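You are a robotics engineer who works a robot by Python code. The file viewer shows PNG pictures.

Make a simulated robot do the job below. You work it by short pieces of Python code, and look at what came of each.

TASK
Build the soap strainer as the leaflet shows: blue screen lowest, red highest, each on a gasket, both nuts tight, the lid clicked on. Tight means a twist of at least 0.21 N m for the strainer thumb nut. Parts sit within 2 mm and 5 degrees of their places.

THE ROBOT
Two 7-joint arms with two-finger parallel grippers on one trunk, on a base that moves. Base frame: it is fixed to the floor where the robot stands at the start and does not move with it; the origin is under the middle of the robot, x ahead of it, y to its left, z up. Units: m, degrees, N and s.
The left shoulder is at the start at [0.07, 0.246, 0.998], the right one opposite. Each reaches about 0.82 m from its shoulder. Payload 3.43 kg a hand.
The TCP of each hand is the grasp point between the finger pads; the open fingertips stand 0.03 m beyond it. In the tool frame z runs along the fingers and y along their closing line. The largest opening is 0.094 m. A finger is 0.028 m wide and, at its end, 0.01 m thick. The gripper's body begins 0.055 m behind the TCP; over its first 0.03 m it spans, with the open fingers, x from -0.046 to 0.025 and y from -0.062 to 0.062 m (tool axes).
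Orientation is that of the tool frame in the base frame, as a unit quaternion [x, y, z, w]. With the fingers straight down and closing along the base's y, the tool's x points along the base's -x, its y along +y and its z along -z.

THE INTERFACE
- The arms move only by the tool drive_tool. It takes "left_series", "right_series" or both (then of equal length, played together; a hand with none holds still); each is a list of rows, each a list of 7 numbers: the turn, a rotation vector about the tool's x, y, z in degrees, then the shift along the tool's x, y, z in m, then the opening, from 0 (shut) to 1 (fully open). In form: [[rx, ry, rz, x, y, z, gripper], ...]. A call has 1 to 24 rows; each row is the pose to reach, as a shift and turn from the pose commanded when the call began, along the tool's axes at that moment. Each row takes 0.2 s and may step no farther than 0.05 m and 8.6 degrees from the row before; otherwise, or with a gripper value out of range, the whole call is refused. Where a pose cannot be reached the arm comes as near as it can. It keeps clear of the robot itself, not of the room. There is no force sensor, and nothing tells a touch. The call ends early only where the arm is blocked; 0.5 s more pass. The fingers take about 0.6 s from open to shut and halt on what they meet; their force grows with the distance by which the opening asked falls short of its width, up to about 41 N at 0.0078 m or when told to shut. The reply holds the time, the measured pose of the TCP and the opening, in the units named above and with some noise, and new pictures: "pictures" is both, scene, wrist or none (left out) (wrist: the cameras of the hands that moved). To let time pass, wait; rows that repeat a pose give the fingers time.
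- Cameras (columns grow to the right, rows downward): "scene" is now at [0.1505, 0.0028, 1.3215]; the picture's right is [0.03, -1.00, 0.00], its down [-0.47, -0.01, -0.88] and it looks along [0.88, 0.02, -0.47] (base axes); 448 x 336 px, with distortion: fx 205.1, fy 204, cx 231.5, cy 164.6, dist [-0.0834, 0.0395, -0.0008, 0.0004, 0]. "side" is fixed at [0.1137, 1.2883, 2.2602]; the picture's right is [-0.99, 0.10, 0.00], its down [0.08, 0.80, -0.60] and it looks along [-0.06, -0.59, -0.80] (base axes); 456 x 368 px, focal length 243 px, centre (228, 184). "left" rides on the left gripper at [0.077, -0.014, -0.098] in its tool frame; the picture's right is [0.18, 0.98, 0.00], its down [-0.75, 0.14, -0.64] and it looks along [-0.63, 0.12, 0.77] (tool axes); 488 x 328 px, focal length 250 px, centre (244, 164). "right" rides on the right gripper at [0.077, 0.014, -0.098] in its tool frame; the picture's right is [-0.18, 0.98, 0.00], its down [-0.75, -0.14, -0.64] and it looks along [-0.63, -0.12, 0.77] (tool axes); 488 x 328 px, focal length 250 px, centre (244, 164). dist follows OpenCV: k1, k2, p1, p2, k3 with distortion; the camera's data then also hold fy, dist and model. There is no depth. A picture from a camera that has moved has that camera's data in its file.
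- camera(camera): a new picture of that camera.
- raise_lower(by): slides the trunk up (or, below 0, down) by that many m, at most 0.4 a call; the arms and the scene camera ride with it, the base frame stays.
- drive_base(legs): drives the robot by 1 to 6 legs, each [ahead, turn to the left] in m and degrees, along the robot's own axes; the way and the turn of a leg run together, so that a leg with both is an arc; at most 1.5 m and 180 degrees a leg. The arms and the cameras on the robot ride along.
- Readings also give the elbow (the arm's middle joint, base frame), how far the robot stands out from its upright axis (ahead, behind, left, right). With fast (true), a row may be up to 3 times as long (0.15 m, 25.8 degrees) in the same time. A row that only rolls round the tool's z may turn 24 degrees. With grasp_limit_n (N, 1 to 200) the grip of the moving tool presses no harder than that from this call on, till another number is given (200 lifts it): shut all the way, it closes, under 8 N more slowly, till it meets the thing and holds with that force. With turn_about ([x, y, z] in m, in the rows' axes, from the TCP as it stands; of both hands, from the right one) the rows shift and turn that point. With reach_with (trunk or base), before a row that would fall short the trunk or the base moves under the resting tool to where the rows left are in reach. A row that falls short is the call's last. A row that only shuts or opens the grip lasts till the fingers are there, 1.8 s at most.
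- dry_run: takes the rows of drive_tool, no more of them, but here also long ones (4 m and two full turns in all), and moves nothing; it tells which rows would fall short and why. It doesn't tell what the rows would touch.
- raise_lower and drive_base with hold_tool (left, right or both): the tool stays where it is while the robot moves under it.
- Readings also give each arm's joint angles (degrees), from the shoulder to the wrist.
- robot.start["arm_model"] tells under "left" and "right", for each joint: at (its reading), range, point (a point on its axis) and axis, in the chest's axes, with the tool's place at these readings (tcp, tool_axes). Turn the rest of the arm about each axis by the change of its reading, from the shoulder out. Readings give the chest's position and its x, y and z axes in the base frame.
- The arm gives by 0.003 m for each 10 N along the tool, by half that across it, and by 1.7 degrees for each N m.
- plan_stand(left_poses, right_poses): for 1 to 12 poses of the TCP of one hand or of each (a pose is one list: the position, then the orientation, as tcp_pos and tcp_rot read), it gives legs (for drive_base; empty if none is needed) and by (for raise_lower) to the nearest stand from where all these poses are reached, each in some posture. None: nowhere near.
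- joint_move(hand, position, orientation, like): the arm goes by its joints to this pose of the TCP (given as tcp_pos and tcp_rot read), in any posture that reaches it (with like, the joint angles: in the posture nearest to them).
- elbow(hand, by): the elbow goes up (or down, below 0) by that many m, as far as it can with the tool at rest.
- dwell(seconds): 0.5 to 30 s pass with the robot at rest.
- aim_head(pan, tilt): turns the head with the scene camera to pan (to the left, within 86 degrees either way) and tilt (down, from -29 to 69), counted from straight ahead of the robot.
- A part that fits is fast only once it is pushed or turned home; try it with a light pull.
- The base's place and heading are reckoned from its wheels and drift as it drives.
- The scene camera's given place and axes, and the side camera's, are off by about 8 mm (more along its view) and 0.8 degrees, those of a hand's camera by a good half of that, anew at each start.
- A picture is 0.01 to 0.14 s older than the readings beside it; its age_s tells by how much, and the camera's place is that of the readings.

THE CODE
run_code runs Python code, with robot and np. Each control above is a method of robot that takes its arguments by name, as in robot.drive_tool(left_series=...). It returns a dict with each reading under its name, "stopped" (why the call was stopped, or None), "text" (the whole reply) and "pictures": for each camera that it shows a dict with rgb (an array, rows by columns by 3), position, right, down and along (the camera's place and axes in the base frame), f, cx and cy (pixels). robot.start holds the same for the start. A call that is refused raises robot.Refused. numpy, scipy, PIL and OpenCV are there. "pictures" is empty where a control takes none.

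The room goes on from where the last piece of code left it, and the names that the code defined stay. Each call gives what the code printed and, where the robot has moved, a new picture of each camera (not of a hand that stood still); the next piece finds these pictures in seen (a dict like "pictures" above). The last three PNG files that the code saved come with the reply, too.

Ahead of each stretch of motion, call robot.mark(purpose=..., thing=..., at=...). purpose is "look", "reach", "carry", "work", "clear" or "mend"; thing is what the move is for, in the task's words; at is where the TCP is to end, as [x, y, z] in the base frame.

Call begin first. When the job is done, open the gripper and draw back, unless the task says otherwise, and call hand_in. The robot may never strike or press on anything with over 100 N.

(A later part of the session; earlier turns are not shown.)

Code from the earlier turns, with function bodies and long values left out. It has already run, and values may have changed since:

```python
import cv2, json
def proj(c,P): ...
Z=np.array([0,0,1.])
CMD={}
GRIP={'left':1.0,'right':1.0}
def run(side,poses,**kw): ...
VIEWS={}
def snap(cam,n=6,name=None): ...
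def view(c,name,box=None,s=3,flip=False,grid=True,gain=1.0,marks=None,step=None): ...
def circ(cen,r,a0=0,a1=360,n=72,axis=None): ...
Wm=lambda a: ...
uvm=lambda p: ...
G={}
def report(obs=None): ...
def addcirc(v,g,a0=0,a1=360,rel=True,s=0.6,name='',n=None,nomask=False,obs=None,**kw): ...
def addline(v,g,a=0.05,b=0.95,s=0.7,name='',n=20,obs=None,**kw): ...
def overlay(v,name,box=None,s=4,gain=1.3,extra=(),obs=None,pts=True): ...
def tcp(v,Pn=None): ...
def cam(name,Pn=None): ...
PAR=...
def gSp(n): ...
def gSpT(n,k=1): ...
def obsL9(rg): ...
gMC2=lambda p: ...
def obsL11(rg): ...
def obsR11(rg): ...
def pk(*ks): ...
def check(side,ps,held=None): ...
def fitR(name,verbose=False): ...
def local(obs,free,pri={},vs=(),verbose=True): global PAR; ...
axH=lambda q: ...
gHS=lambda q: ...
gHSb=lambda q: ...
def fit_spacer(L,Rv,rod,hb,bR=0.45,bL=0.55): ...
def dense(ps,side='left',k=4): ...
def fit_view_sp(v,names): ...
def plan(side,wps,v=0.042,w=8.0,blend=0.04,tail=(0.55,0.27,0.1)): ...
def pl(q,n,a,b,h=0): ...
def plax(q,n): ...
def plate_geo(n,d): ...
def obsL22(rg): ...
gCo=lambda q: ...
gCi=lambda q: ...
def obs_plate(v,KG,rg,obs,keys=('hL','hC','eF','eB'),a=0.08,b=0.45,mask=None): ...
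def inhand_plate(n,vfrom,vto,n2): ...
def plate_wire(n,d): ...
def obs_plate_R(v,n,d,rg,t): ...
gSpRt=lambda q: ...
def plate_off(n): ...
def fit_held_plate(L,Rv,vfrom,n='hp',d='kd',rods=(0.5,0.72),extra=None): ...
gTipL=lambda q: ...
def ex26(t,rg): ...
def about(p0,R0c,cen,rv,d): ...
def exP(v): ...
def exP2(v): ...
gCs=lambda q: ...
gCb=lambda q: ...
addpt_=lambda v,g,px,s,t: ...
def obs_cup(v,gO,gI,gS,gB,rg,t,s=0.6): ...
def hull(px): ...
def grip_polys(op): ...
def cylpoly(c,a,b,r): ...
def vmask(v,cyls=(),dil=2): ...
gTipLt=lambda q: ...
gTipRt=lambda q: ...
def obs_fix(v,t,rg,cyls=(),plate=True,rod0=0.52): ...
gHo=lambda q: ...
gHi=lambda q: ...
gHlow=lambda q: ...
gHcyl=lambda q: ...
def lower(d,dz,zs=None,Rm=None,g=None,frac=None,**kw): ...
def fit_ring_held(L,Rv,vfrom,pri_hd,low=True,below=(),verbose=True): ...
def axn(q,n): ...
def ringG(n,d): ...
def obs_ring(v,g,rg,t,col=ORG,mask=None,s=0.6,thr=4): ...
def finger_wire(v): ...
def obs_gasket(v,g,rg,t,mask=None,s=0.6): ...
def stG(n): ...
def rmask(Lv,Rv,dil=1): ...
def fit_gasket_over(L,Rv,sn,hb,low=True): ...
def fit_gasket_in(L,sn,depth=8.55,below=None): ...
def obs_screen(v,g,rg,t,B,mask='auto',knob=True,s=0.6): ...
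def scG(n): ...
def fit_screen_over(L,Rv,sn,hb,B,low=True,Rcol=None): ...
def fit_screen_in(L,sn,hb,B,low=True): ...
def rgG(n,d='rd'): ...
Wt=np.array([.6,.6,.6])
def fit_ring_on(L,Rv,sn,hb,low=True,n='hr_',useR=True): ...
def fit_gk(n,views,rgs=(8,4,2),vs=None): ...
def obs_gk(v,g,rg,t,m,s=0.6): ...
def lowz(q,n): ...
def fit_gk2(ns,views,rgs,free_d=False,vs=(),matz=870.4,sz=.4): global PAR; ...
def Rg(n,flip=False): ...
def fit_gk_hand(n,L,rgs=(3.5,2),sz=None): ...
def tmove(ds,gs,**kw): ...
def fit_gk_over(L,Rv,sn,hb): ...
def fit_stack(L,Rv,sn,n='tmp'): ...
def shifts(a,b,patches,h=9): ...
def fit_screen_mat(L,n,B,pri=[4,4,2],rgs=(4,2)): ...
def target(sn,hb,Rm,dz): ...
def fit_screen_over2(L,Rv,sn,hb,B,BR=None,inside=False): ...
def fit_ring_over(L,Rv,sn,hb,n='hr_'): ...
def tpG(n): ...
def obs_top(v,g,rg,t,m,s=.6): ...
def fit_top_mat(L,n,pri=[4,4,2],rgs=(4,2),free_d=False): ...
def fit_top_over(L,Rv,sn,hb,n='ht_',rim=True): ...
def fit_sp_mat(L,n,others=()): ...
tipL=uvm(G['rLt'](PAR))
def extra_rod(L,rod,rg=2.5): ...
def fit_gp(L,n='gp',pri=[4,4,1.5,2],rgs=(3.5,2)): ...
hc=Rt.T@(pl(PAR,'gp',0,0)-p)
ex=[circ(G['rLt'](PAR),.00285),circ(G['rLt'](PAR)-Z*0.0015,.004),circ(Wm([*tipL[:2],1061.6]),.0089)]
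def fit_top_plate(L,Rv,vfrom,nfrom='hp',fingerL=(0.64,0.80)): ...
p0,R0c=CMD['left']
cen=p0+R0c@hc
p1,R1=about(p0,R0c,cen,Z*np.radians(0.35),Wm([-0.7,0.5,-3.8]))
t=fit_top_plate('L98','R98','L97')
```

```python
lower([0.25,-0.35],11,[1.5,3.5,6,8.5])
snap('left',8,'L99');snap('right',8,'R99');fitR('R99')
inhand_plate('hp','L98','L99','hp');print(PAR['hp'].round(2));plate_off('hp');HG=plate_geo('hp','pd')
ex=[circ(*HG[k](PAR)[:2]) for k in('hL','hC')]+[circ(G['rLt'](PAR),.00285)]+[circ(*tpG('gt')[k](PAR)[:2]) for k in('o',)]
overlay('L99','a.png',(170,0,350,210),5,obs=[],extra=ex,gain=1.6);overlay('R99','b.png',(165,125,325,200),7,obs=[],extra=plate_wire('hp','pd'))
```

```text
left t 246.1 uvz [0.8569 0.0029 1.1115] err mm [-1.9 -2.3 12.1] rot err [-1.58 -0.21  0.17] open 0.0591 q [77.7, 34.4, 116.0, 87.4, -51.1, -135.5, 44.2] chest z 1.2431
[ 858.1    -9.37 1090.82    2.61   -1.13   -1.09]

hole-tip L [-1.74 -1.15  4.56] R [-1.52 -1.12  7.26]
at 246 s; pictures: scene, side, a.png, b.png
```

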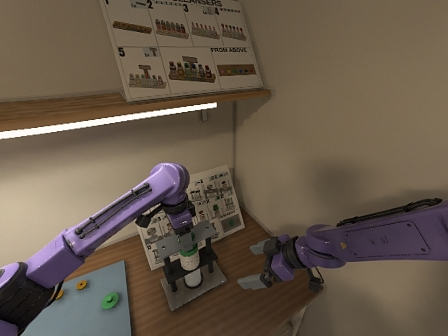

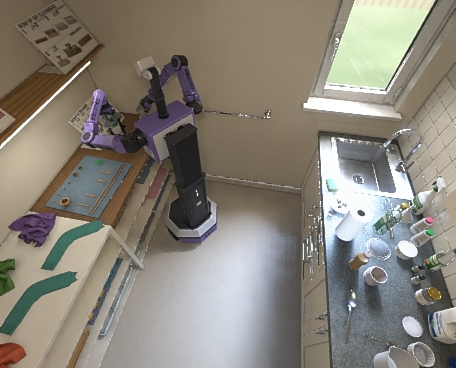

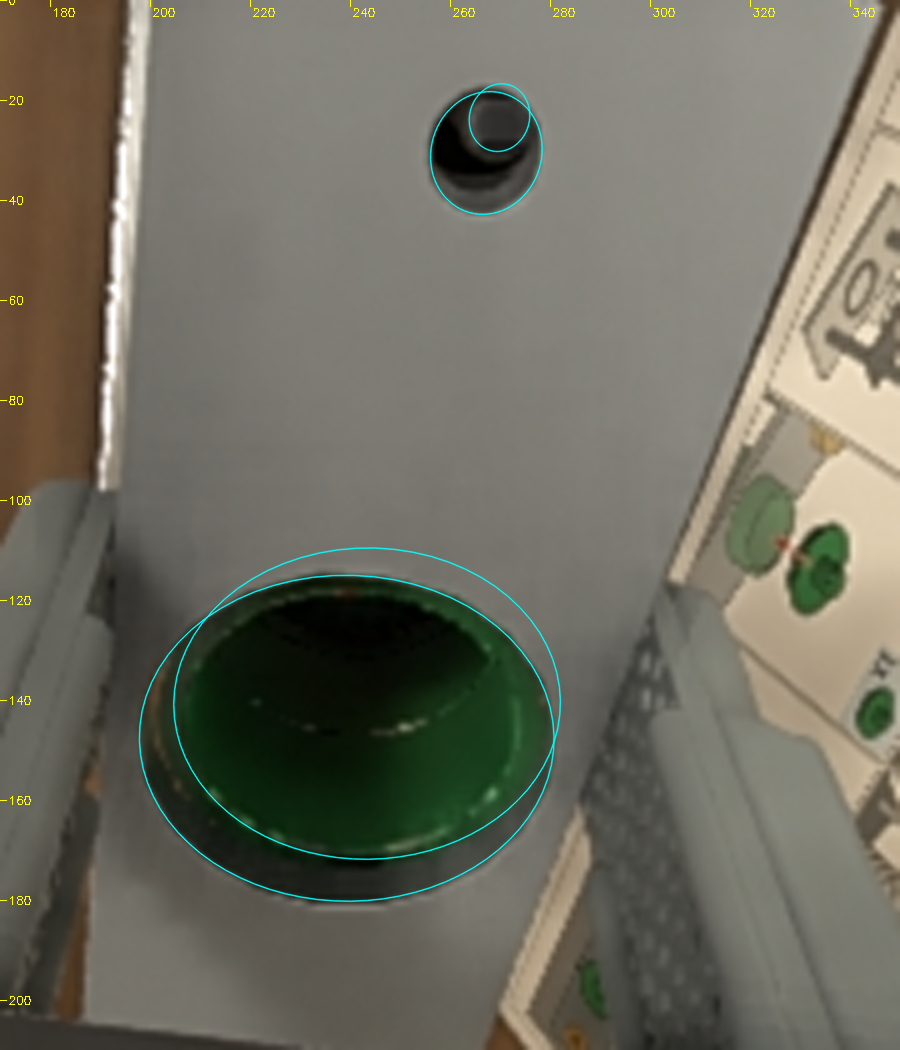

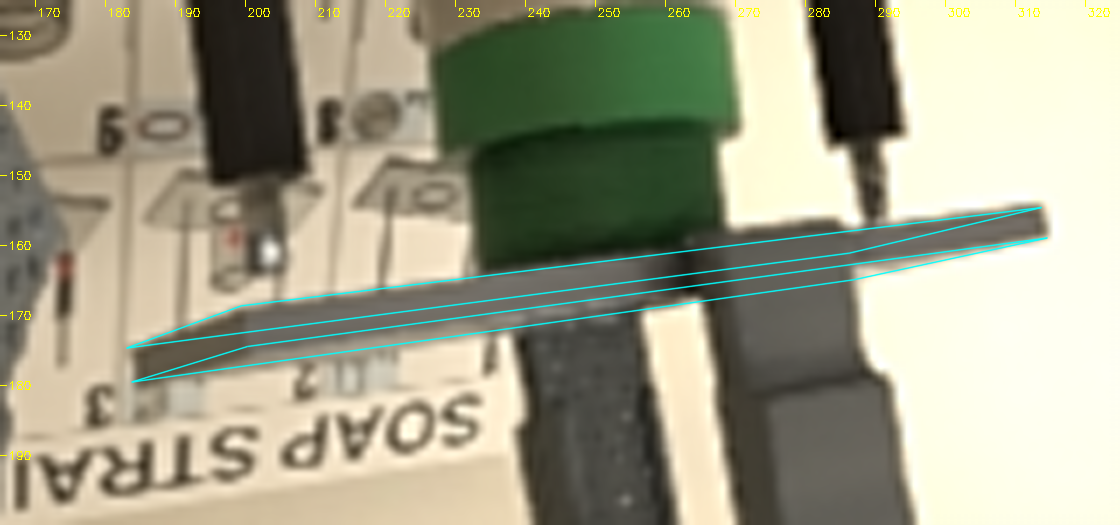

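```python
view(VIEWS['L99'],'a.png',(190,105,290,190),11,gain=3.0)
view(VIEWS['L98'],'b.png',(190,105,290,190),11,gain=3.0)
print(PAR['dR99'].round(2),PAR['dR98'].round(2))
shifts('R98','R99',dict(spR=(202,146),spL=(288,140),greenL=(230,140),greenR=(268,135),leaf=(168,72),leaf2=(168,118),beaker=(255,62),cupL=(224,82)))
```

```text
[ 0.58  0.06 -2.11 -0.11  0.03  0.06] [ 0.04 -0.04 -0.18 -0.   -0.11  0.12]
spR [-0.53 -0.87] 0.984
spL [-0.65 -0.61] 0.989
greenL [-0.72 -0.54] 0.989
greenR [-0.84 -1.06] 0.996
leaf [-0.41 -0.3 ] 0.901
leaf2 [-0.65 -0.43] 0.817
beaker [-1.02 -0.35] 0.953
cupL [-1.04 -0.17] 0.964
at 246 s; pictures: a.png, b.png
```

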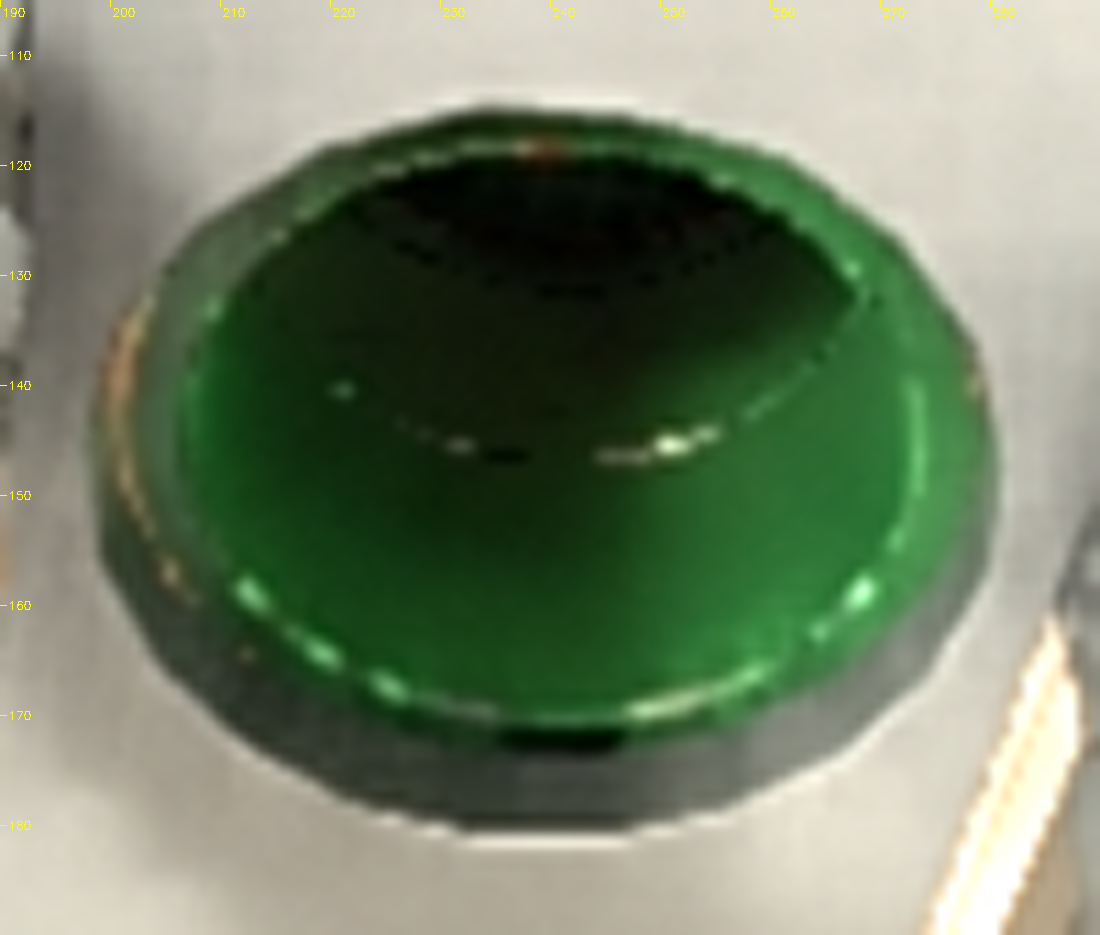

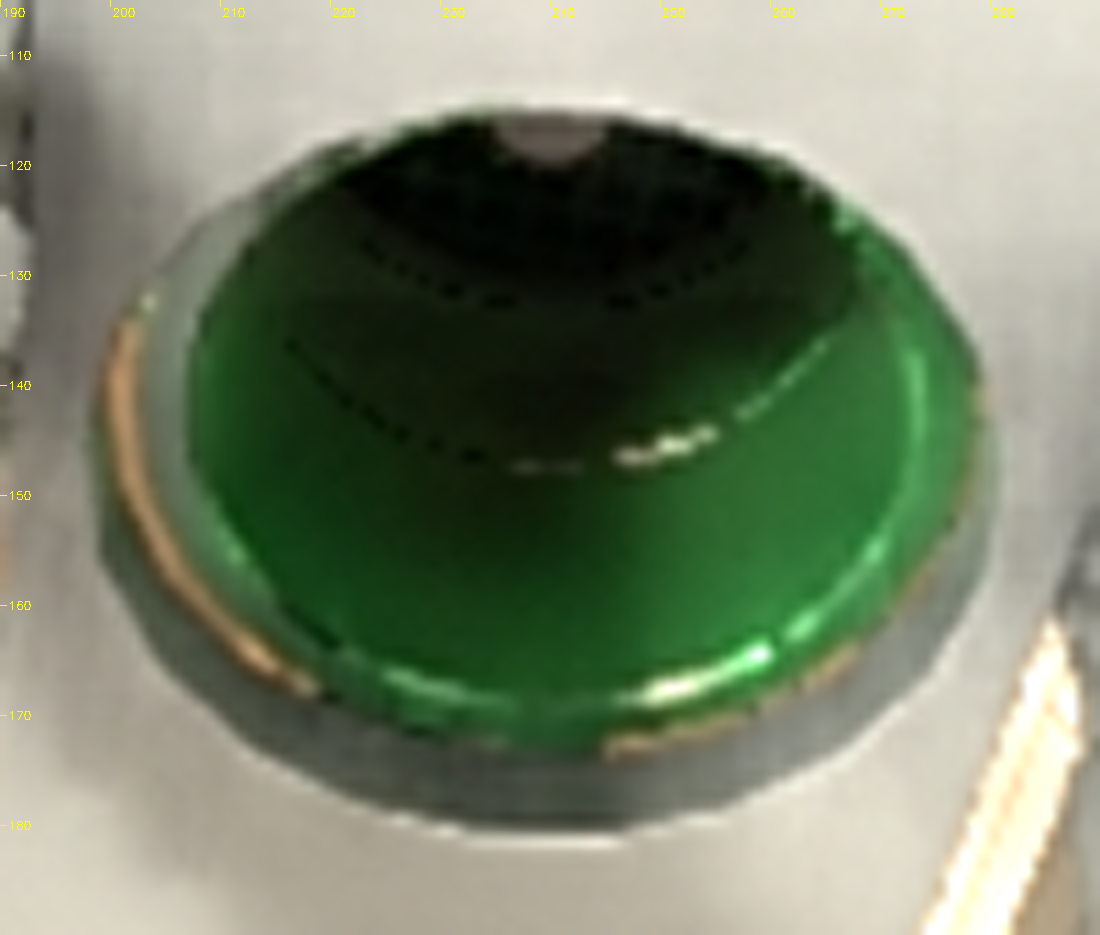

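```python
robot.mark(purpose='mend',thing='grey top plate, caught on the neck',at=list(CMD['left'][0]+Wm([0.3,-0.6,11.5])))
p0,R0c=CMD['left']
run('left',[(p0+Wm([0,0,6]),R0c,0.0),(p0+Wm([0.1,-0.2,11.3]),R0c,0.0),(p0+Wm([0.3,-0.6,11.5]),R0c,0.0)])
snap('left',8,'L100');snap('right',8,'R100');fitR('R100')
PAR['gt']=np.array([860.3,-8.3,1085.2])
t=fit_top_plate('L100','R100','L99')
view(VIEWS['L100'],'a.png',(190,105,290,190),11,gain=3.0);overlay('R100','b.png',(165,125,325,200),7,obs=t,extra=plate_wire('hp','pd'))
overlay('L100','c.png',(248,10,286,50),20,obs=t,gain=3.0,pts=False)
```

```text
left t 247.1 uvz [0.8575 0.0025 1.1138] err mm [-1.6 -2.   2.9] rot err [-0.2  -0.3   0.17] open 0.0591 q [79.7, 34.0, 114.0, 86.5, -48.7, -136.8, 45.3] chest z 1.2427
n 176 rms 0.65 med 0.3
  hp [ 858.44   -8.3  1093.37    2.56    0.12   -1.37] +- [0.22 0.17 0.3  0.16 0.19 0.45]
  gt [ 860.29   -8.07 1084.6 ] +- [0.2  0.38 0.51]
  dL100 [ 0.03 -0.66  0.86 -0.09  0.06  0.02] +- [0.26 0.41 0.35 0.13 0.08 0.09]
L100 circ hC (12, np.float64(0.29), np.float64(0.32)) | L100 circ hC (15, np.float64(0.21), np.float64(0.17)) | L100 circ hL (14, np.float64(-0.05), np.float64(0.21)) | L100 line eB (18, np.float64(-0.21), np.float64(0.07)) | L100 line eF (16, np.float64(0.32), np.float64(0.92)) | L100 circ neck (15, np.float64(0.07), np.float64(0.14)) | L100 circ rod (15, np.float64(0.26), np.float64(0.46)) | L100 line baseF (24, np.float64(0.28), np.float64(0.22)) | R100 line cBR (4, np.float64(0.28), np.float64(0.07)) | R100 line cFL (4, np.float64(-0.04), np.float64(0.06)) | R100 line cFR (4, np.float64(0.31), np.float64(0.07)) | R100 line botF (12, np.float64(0.1), np.float64(0.22)) | R100 line botF (8, np.float64(-0.78), np.float64(0.13)) | 
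hole-tip L [-1.35  0.06  8.6 ] R [-1.18  0.07  8.32]
centre - neck [-1.7  -0.21  2.57] err [-1.28 -0.5   3.32]
at 247 s; pictures: scene, side, a.png, b.png, c.png
```

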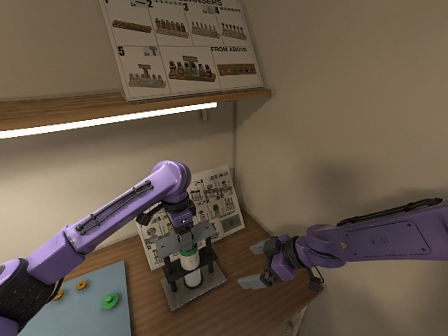

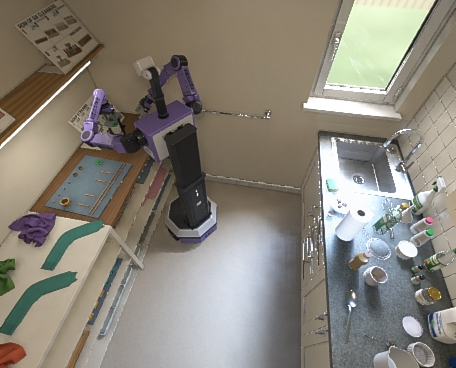

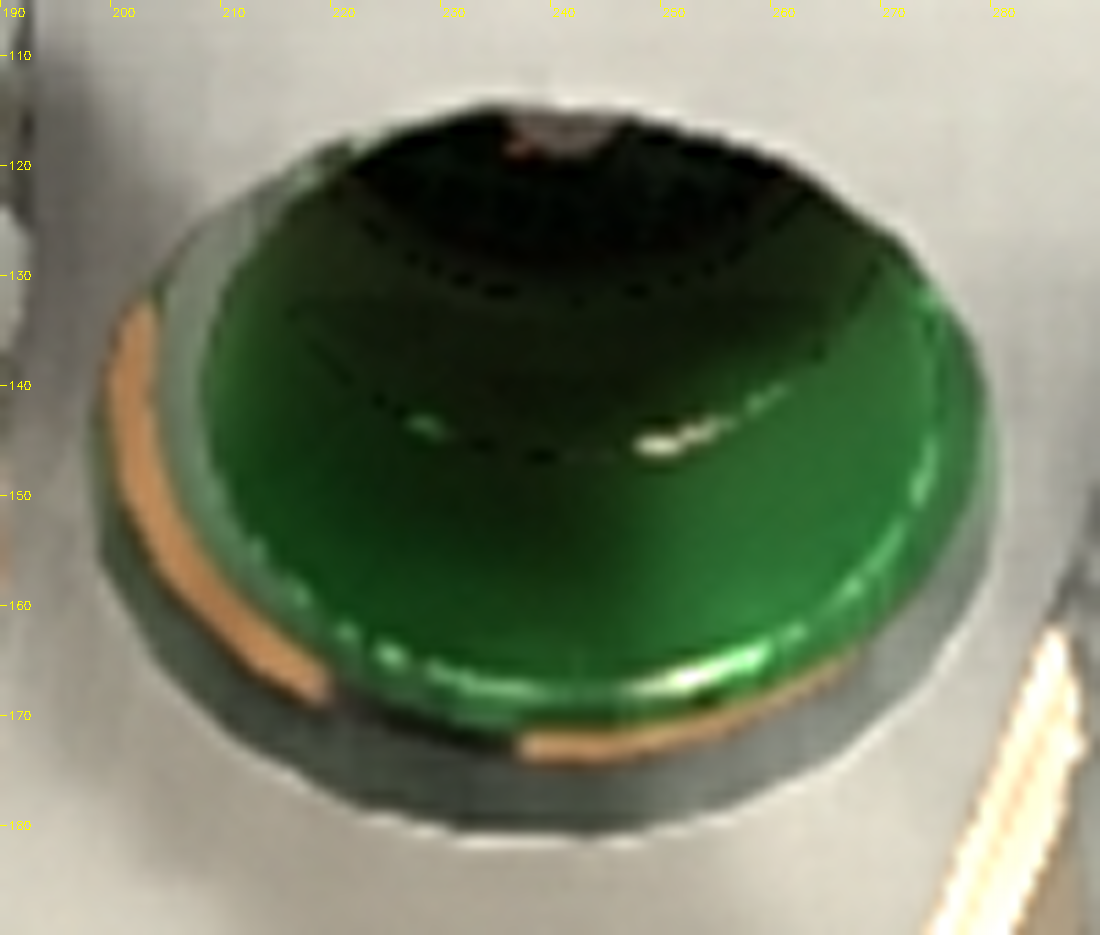

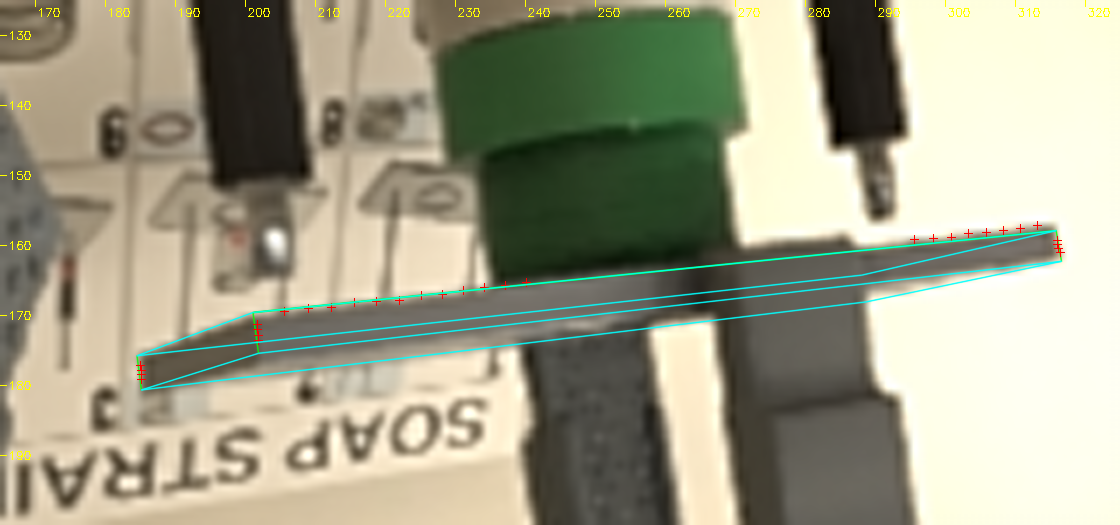

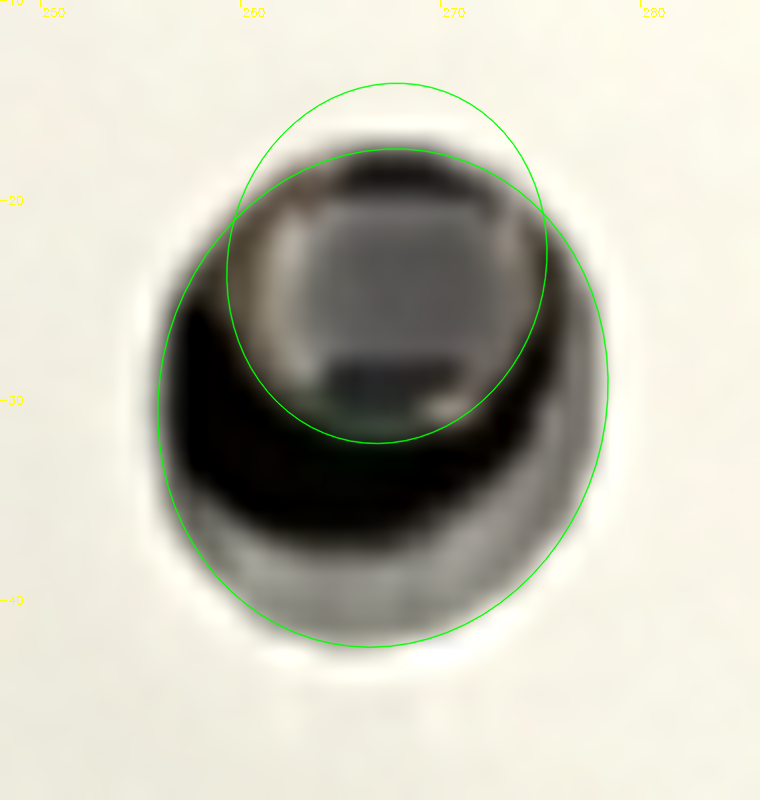

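```python
lower([1.5,0.0],0.8,[0.2])
snap('left',8,'L101');snap('right',8,'R101');fitR('R101')
PAR['gt']=np.array([860.3,-8.25,1085.0])
t=fit_top_plate('L101','R101','L100')
view(VIEWS['L101'],'a.png',(190,105,290,190),11,gain=3.0);overlay('R101','b.png',(165,125,325,200),7,obs=t,extra=plate_wire('hp','pd'))
overlay('L101','c.png',(248,10,286,50),20,obs=t,gain=3.0,pts=False)
```

```text
left t 247.7 uvz [0.8594 0.0017 1.114 ] err mm [-1.3 -2.8  3.9] rot err [-0.27 -0.21  0.08] open 0.0591 q [79.6, 34.0, 114.1, 86.2, -48.9, -136.7, 44.9] chest z 1.2428
n 177 rms 0.46 med 0.19
  hp [ 860.17   -8.49 1092.85    2.61   -0.3    -1.3 ] +- [0.21 0.17 0.22 0.16 0.15 0.26]
  gt [ 860.27   -8.12 1084.69] +- [0.19 0.29 0.36]
  dL101 [ 0.07 -0.81  0.1  -0.01  0.14  0.05] +- [0.29 0.29 0.26 0.08 0.1  0.1 ]
L101 circ hC (12, np.float64(0.47), np.float64(0.35)) | L101 circ hC (15, np.float64(0.09), np.float64(0.22)) | L101 circ hL (13, np.float64(-0.26), np.float64(0.27)) | L101 line eB (18, np.float64(-0.05), np.float64(0.12)) | L101 line eF (14, np.float64(-0.17), np.float64(0.16)) | L101 circ neck (20, np.float64(0.04), np.float64(0.07)) | L101 circ rod (14, np.float64(0.09), np.float64(0.24)) | L101 line baseF (24, np.float64(0.33), np.float64(0.22)) | R101 line cBR (4, np.float64(0.52), np.float64(0.02)) | R101 line cFL (4, np.float64(-0.07), np.float64(0.08)) | R101 line cFR (4, np.float64(0.16), np.float64(0.15)) | R101 line botF (12, np.float64(0.0), np.float64(0.16)) | R101 line botF (8, np.float64(-0.26), np.float64(0.1)) | 
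hole-tip L [ 0.33 -0.17  7.58] R [ 0.59 -0.16  8.3 ]
centre - neck [ 0.04 -0.4   1.96] err [-1.36 -0.39  4.28]
at 248 s; pictures: scene, side, a.png, b.png, c.png
```

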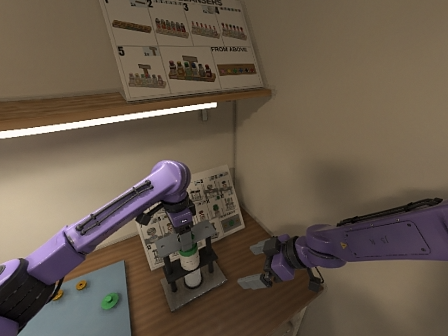

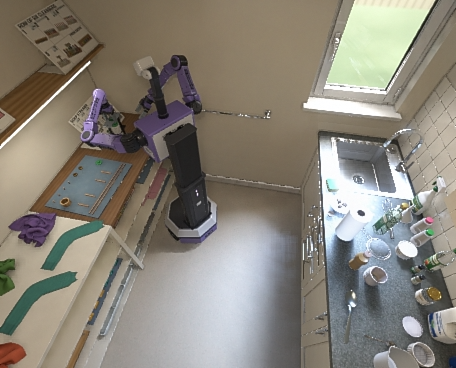

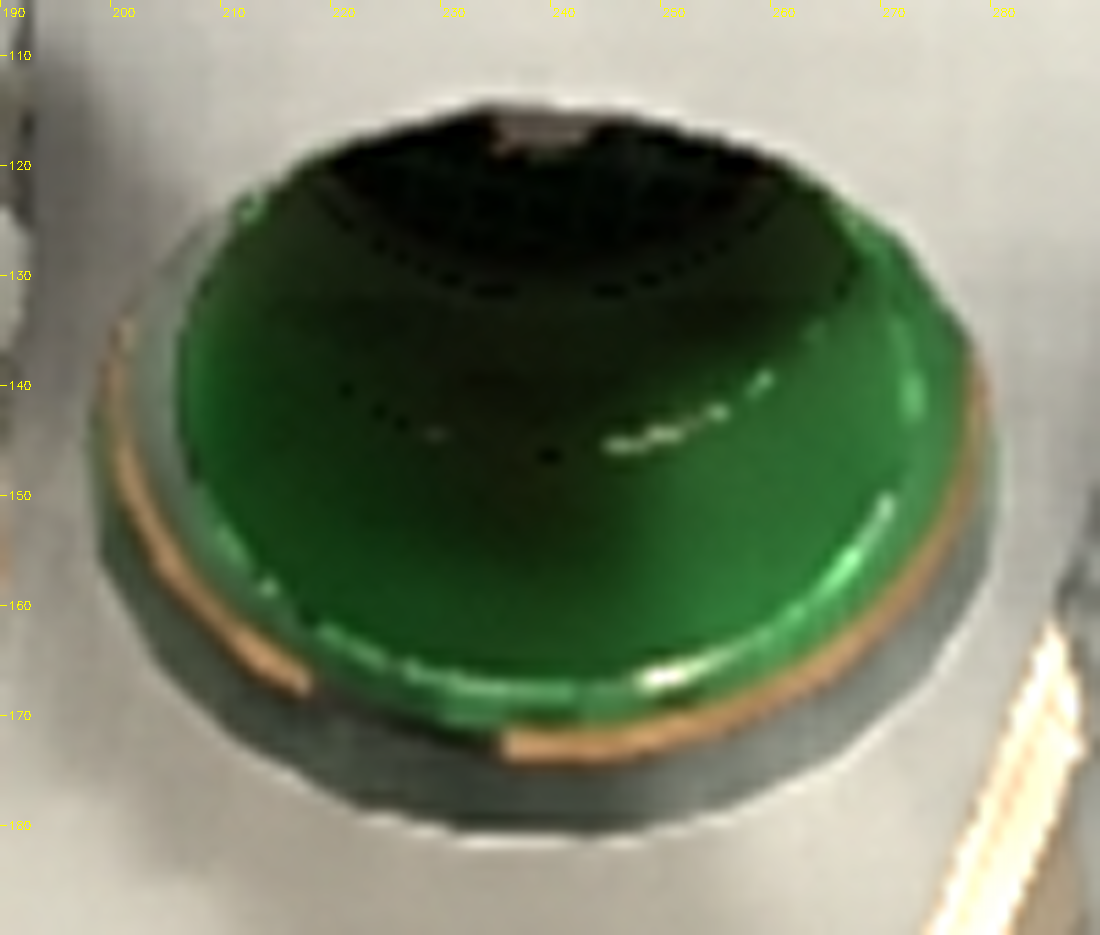

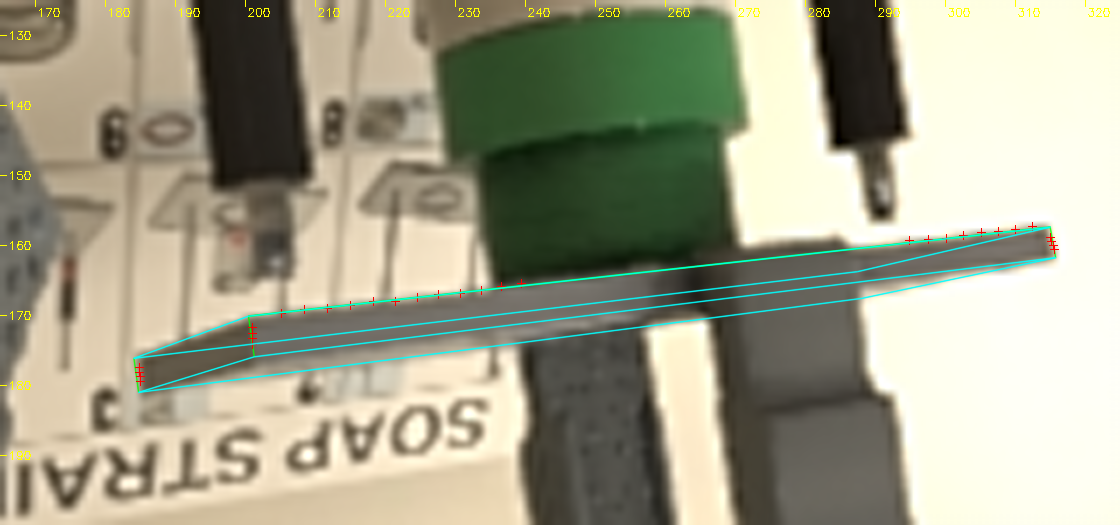

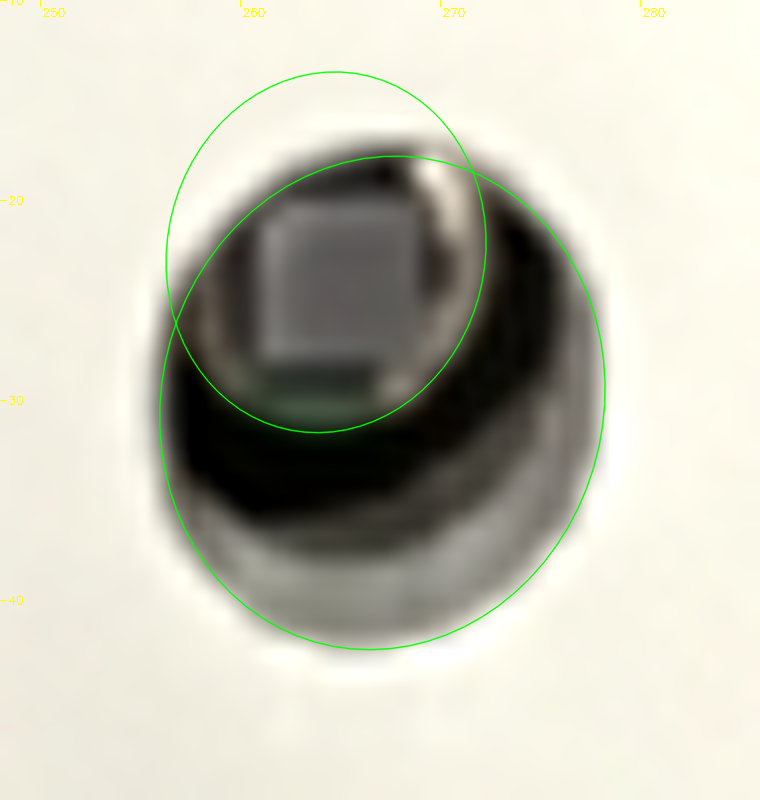

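```python
import inspect
print(uvm(CMD['left'][0]), GRIP)
```

```text
[ 860.6614    4.5177 1110.0796] {'left': 0.0, 'right': 1.0}
at 248 s; pictures: none, as the robot has not moved
```

```python
p0=CMD['left'][0]
robot.mark(purpose='carry',thing='grey plate',at=list(map(float,p0-Z*0.023)))
r=lower([-0.1,0.1],6.0,[2,4])
snap('left',6,'L102');snap('right',6,'R102');fitR('R102')
print(uvm(tcp('L101')[0]),uvm(tcp('L102')[0]))
view(VIEWS['R102'],'a.png',(170,100,330,210),6)
view(VIEWS['L102'],'b.png',(0,0,488,328),2)
```

```text
left t 248.7 uvz [0.8603 0.0019 1.1077] err mm [-0.3 -2.7  3.6] rot err [-0.29 -0.37  0.08] open 0.0591 q [78.9, 34.0, 114.2, 86.2, -50.0, -136.0, 44.3] chest z 1.2428
[ 859.2979    4.1254 1114.3601] [ 860.3455    3.8734 1109.1958]
at 249 s; pictures: scene, left, side, a.png, b.png
```

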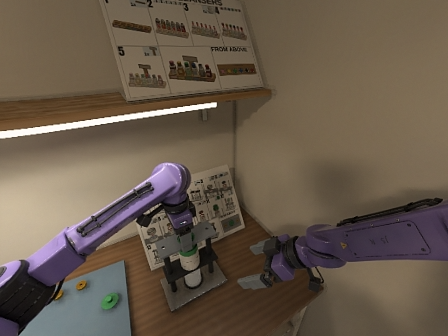

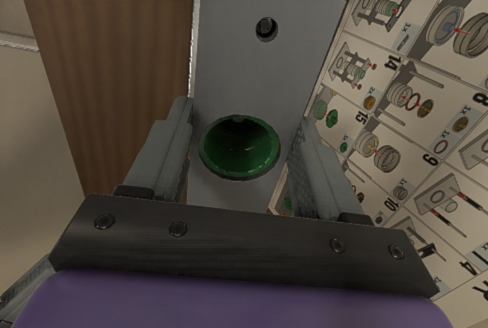

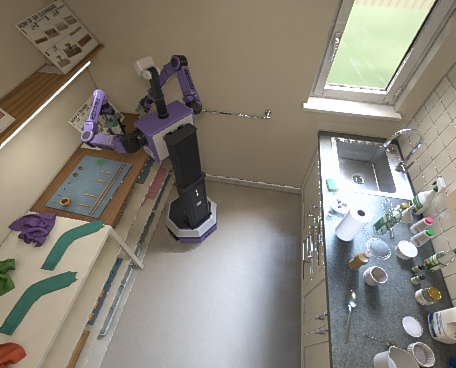

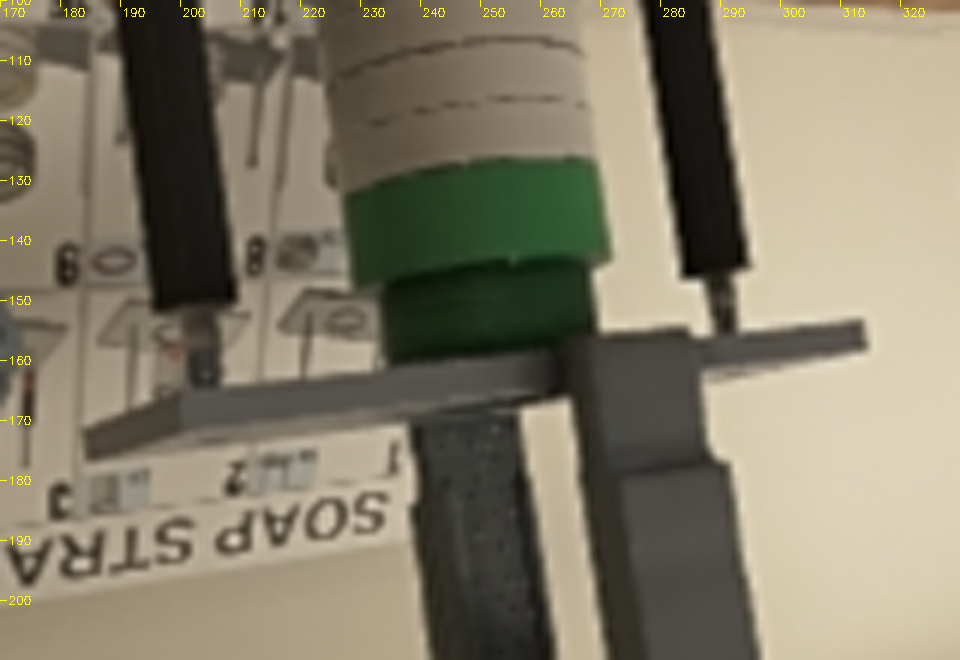

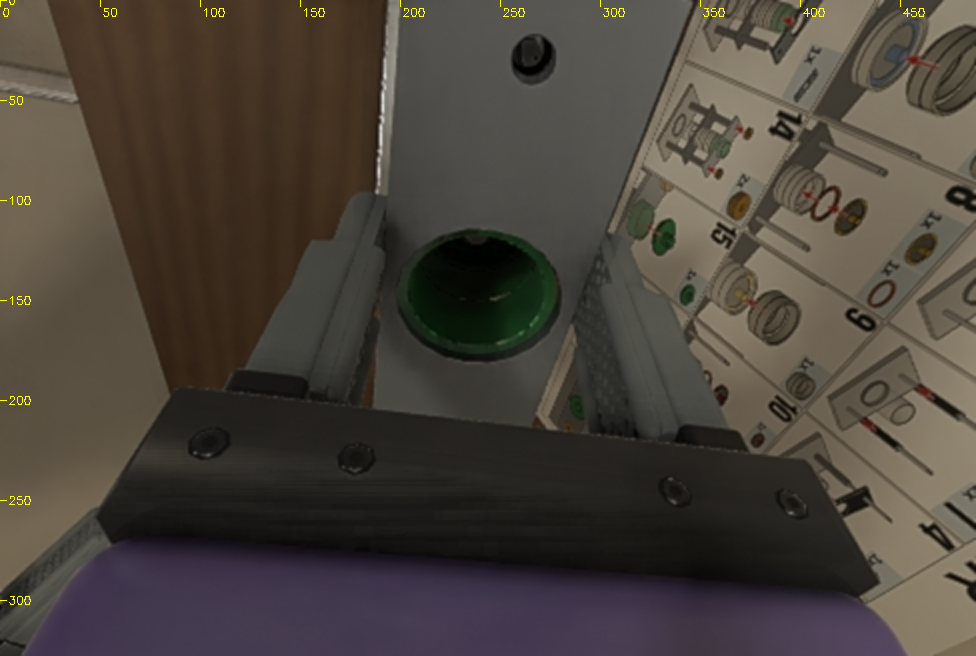

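```python
hp101=PAR['hp'].copy()
t=fit_top_plate('L102','R102','L101')
print(PAR['hp'],hp101)
overlay('R102','a.png',(170,100,330,210),6,1.3,obs=t)
overlay('L102','b.png',(170,0,330,200),5,1.3,obs=t)
```

```text
n 159 rms 0.5 med 0.31
  hp [ 860.99   -8.33 1087.54    2.55   -0.24   -1.64] +- [0.22 0.19 0.26 0.15 0.15 0.38]
  gt [ 860.01   -8.13 1084.58] +- [0.42 0.3  0.42]
  dL102 [-0.27 -0.61  0.17 -0.03  0.05 -0.01] +- [0.26 0.32 0.3  0.09 0.08 0.09]
L102 circ hC (12, np.float64(0.29), np.float64(0.24)) | L102 circ hC (15, np.float64(0.19), np.float64(0.27)) | L102 circ hL (14, np.float64(-0.23), np.float64(0.46)) | L102 line eB (18, np.float64(-0.23), np.float64(0.07)) | L102 line eF (16, np.float64(-0.19), np.float64(0.16)) | L102 circ neck (1, np.float64(0.99), np.float64(0.0)) | L102 circ rod (13, np.float64(0.08), np.float64(0.38)) | L102 line baseF (23, np.float64(0.27), np.float64(0.24)) | R102 line cBR (4, np.float64(0.39), np.float64(0.03)) | R102 line cFL (4, np.float64(0.06), np.float64(0.02)) | R102 line cFR (4, np.float64(0.13), np.float64(0.16)) | R102 line botF (12, np.float64(0.06), np.float64(0.18)) | R102 line botF (8, np.float64(-0.34), np.float64(0.1)) | 
hole-tip L [ 1.25 -0.    2.35] R [1.37 0.   2.92]
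centre - neck [ 1.15 -0.22 -3.23] err [-0.43 -0.5   4.64]
[ 860.9888   -8.3302 1087.5401    2.549    -0.2372   -1.636 ] [ 860.1721   -8.4856 1092.8451    2.6087   -0.3027   -1.2982]
at 249 s; pictures: a.png, b.png
```

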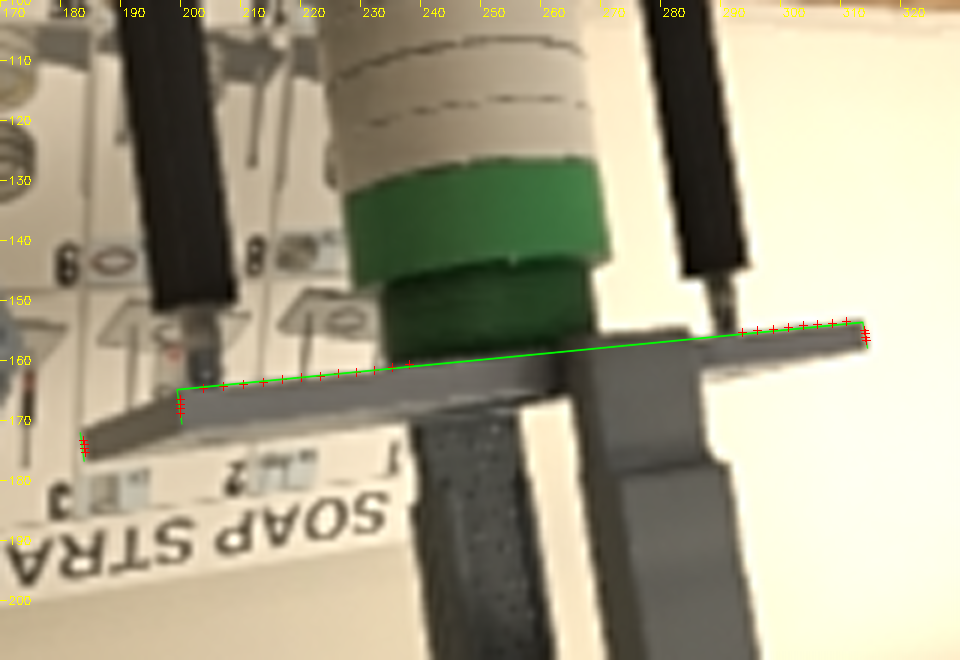

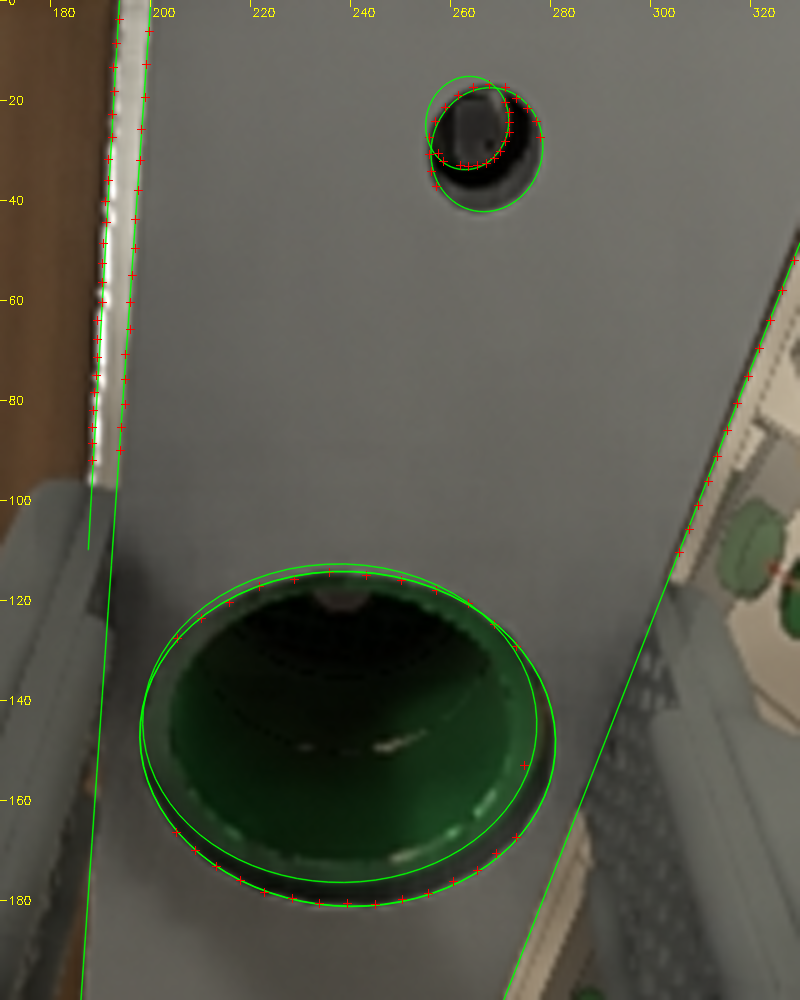

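```python
print(PAR['pd'])
p0,Rc=CMD['left']
r=run('left',[(p0+Wm(d),Rc,0.0) for d in ([-0.7,0,-0.7],[-0.9,0,-2.2],[-0.9,0,-4.2],[-0.9,0,-6.5],[-0.9,0,-8.5])])
snap('left',6,'L103');snap('right',6,'R103');fitR('R103')
print(uvm(tcp('L103')[0]),uvm(tcp('L103')[0]-CMD['left'][0]))
view(VIEWS['R103'],'a.png',(170,100,330,210),6)
view(VIEWS['L103'],'b.png',(150,0,350,200),5)
```

```text
[30.0502 84.8    25.3074  4.92    6.2   ]
left t 250.0 uvz [0.859  0.0027 1.1001] err mm [-0.7 -2.   4.5] rot err [-0.27 -0.21 -0.08] open 0.0591 q [77.8, 34.2, 114.3, 86.6, -51.5, -134.8, 43.3] chest z 1.2428
[ 859.7827    4.4436 1101.0436] [ 0.1213 -0.1742  5.464 ]
at 250 s; pictures: scene, left, side, a.png, b.png
```

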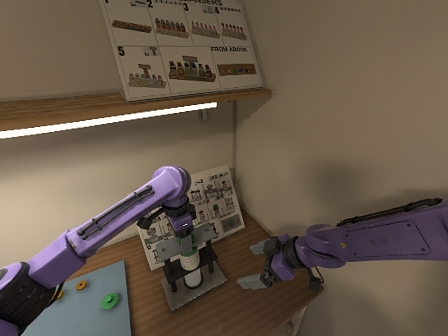

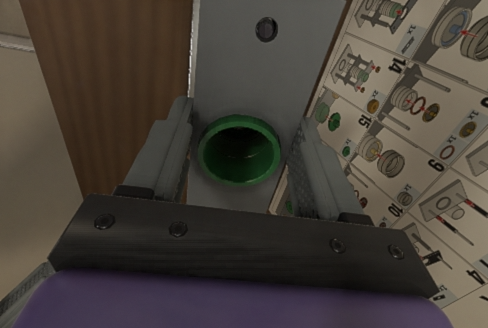

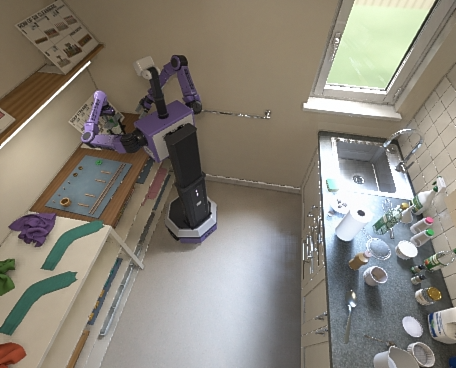

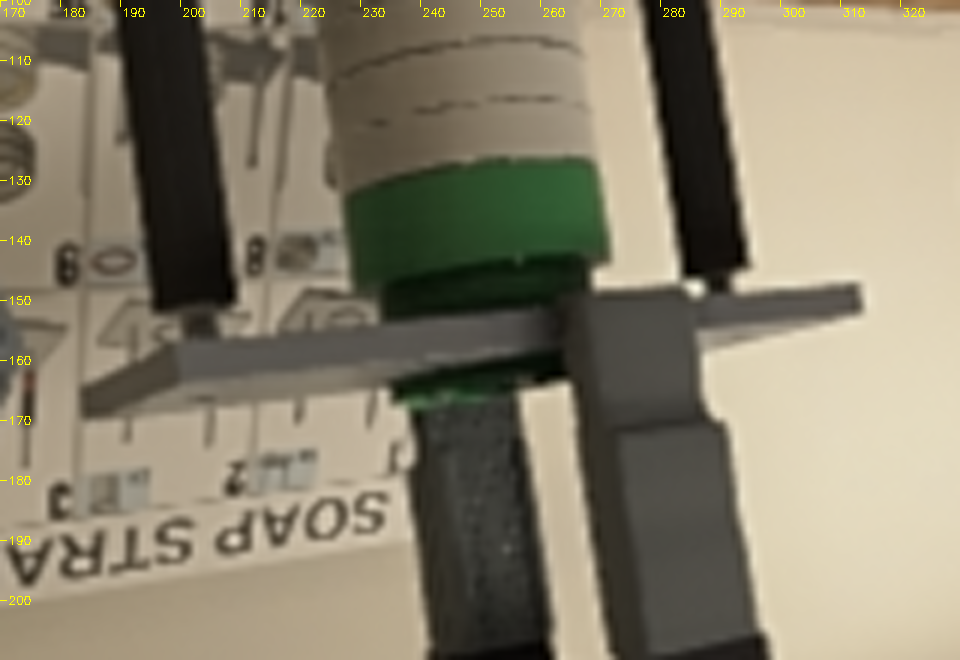

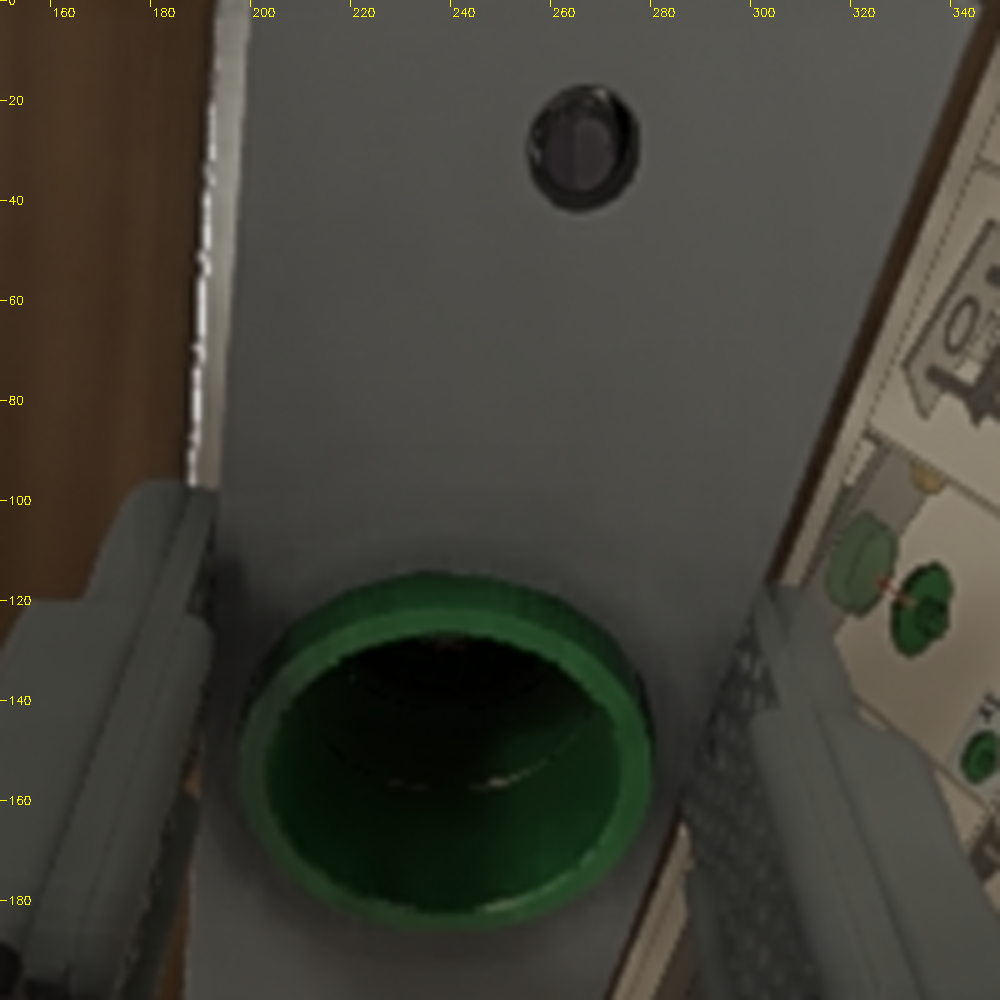

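```python
p0,Rc=CMD['left']
r=run('left',[(p0+Wm(d),Rc,0.0) for d in ([-0.3,0,-2.5],[-0.4,0,-5.5],[-0.4,0,-8.2],[-0.4,0,-9.8])])
snap('left',6,'L104');snap('right',6,'R104');fitR('R104')
print(uvm(tcp('L104')[0]),uvm(tcp('L104')[0]-CMD['left'][0]))
view(VIEWS['R104'],'a.png',(170,100,330,210),6)
view(VIEWS['L104'],'b.png',(150,0,350,200),5)
```

```text
left t 251.4 uvz [0.8583 0.003  1.0931] err mm [-0.9 -1.6  7.3] rot err [-1.72 -0.03  0.24] open 0.0591 q [75.7, 34.4, 116.4, 87.5, -53.7, -133.9, 42.8] chest z 1.2408
[ 858.5788    4.3087 1094.7393] [-0.6826 -0.309   8.9597]
at 251 s; pictures: scene, left, side, a.png, b.png
```

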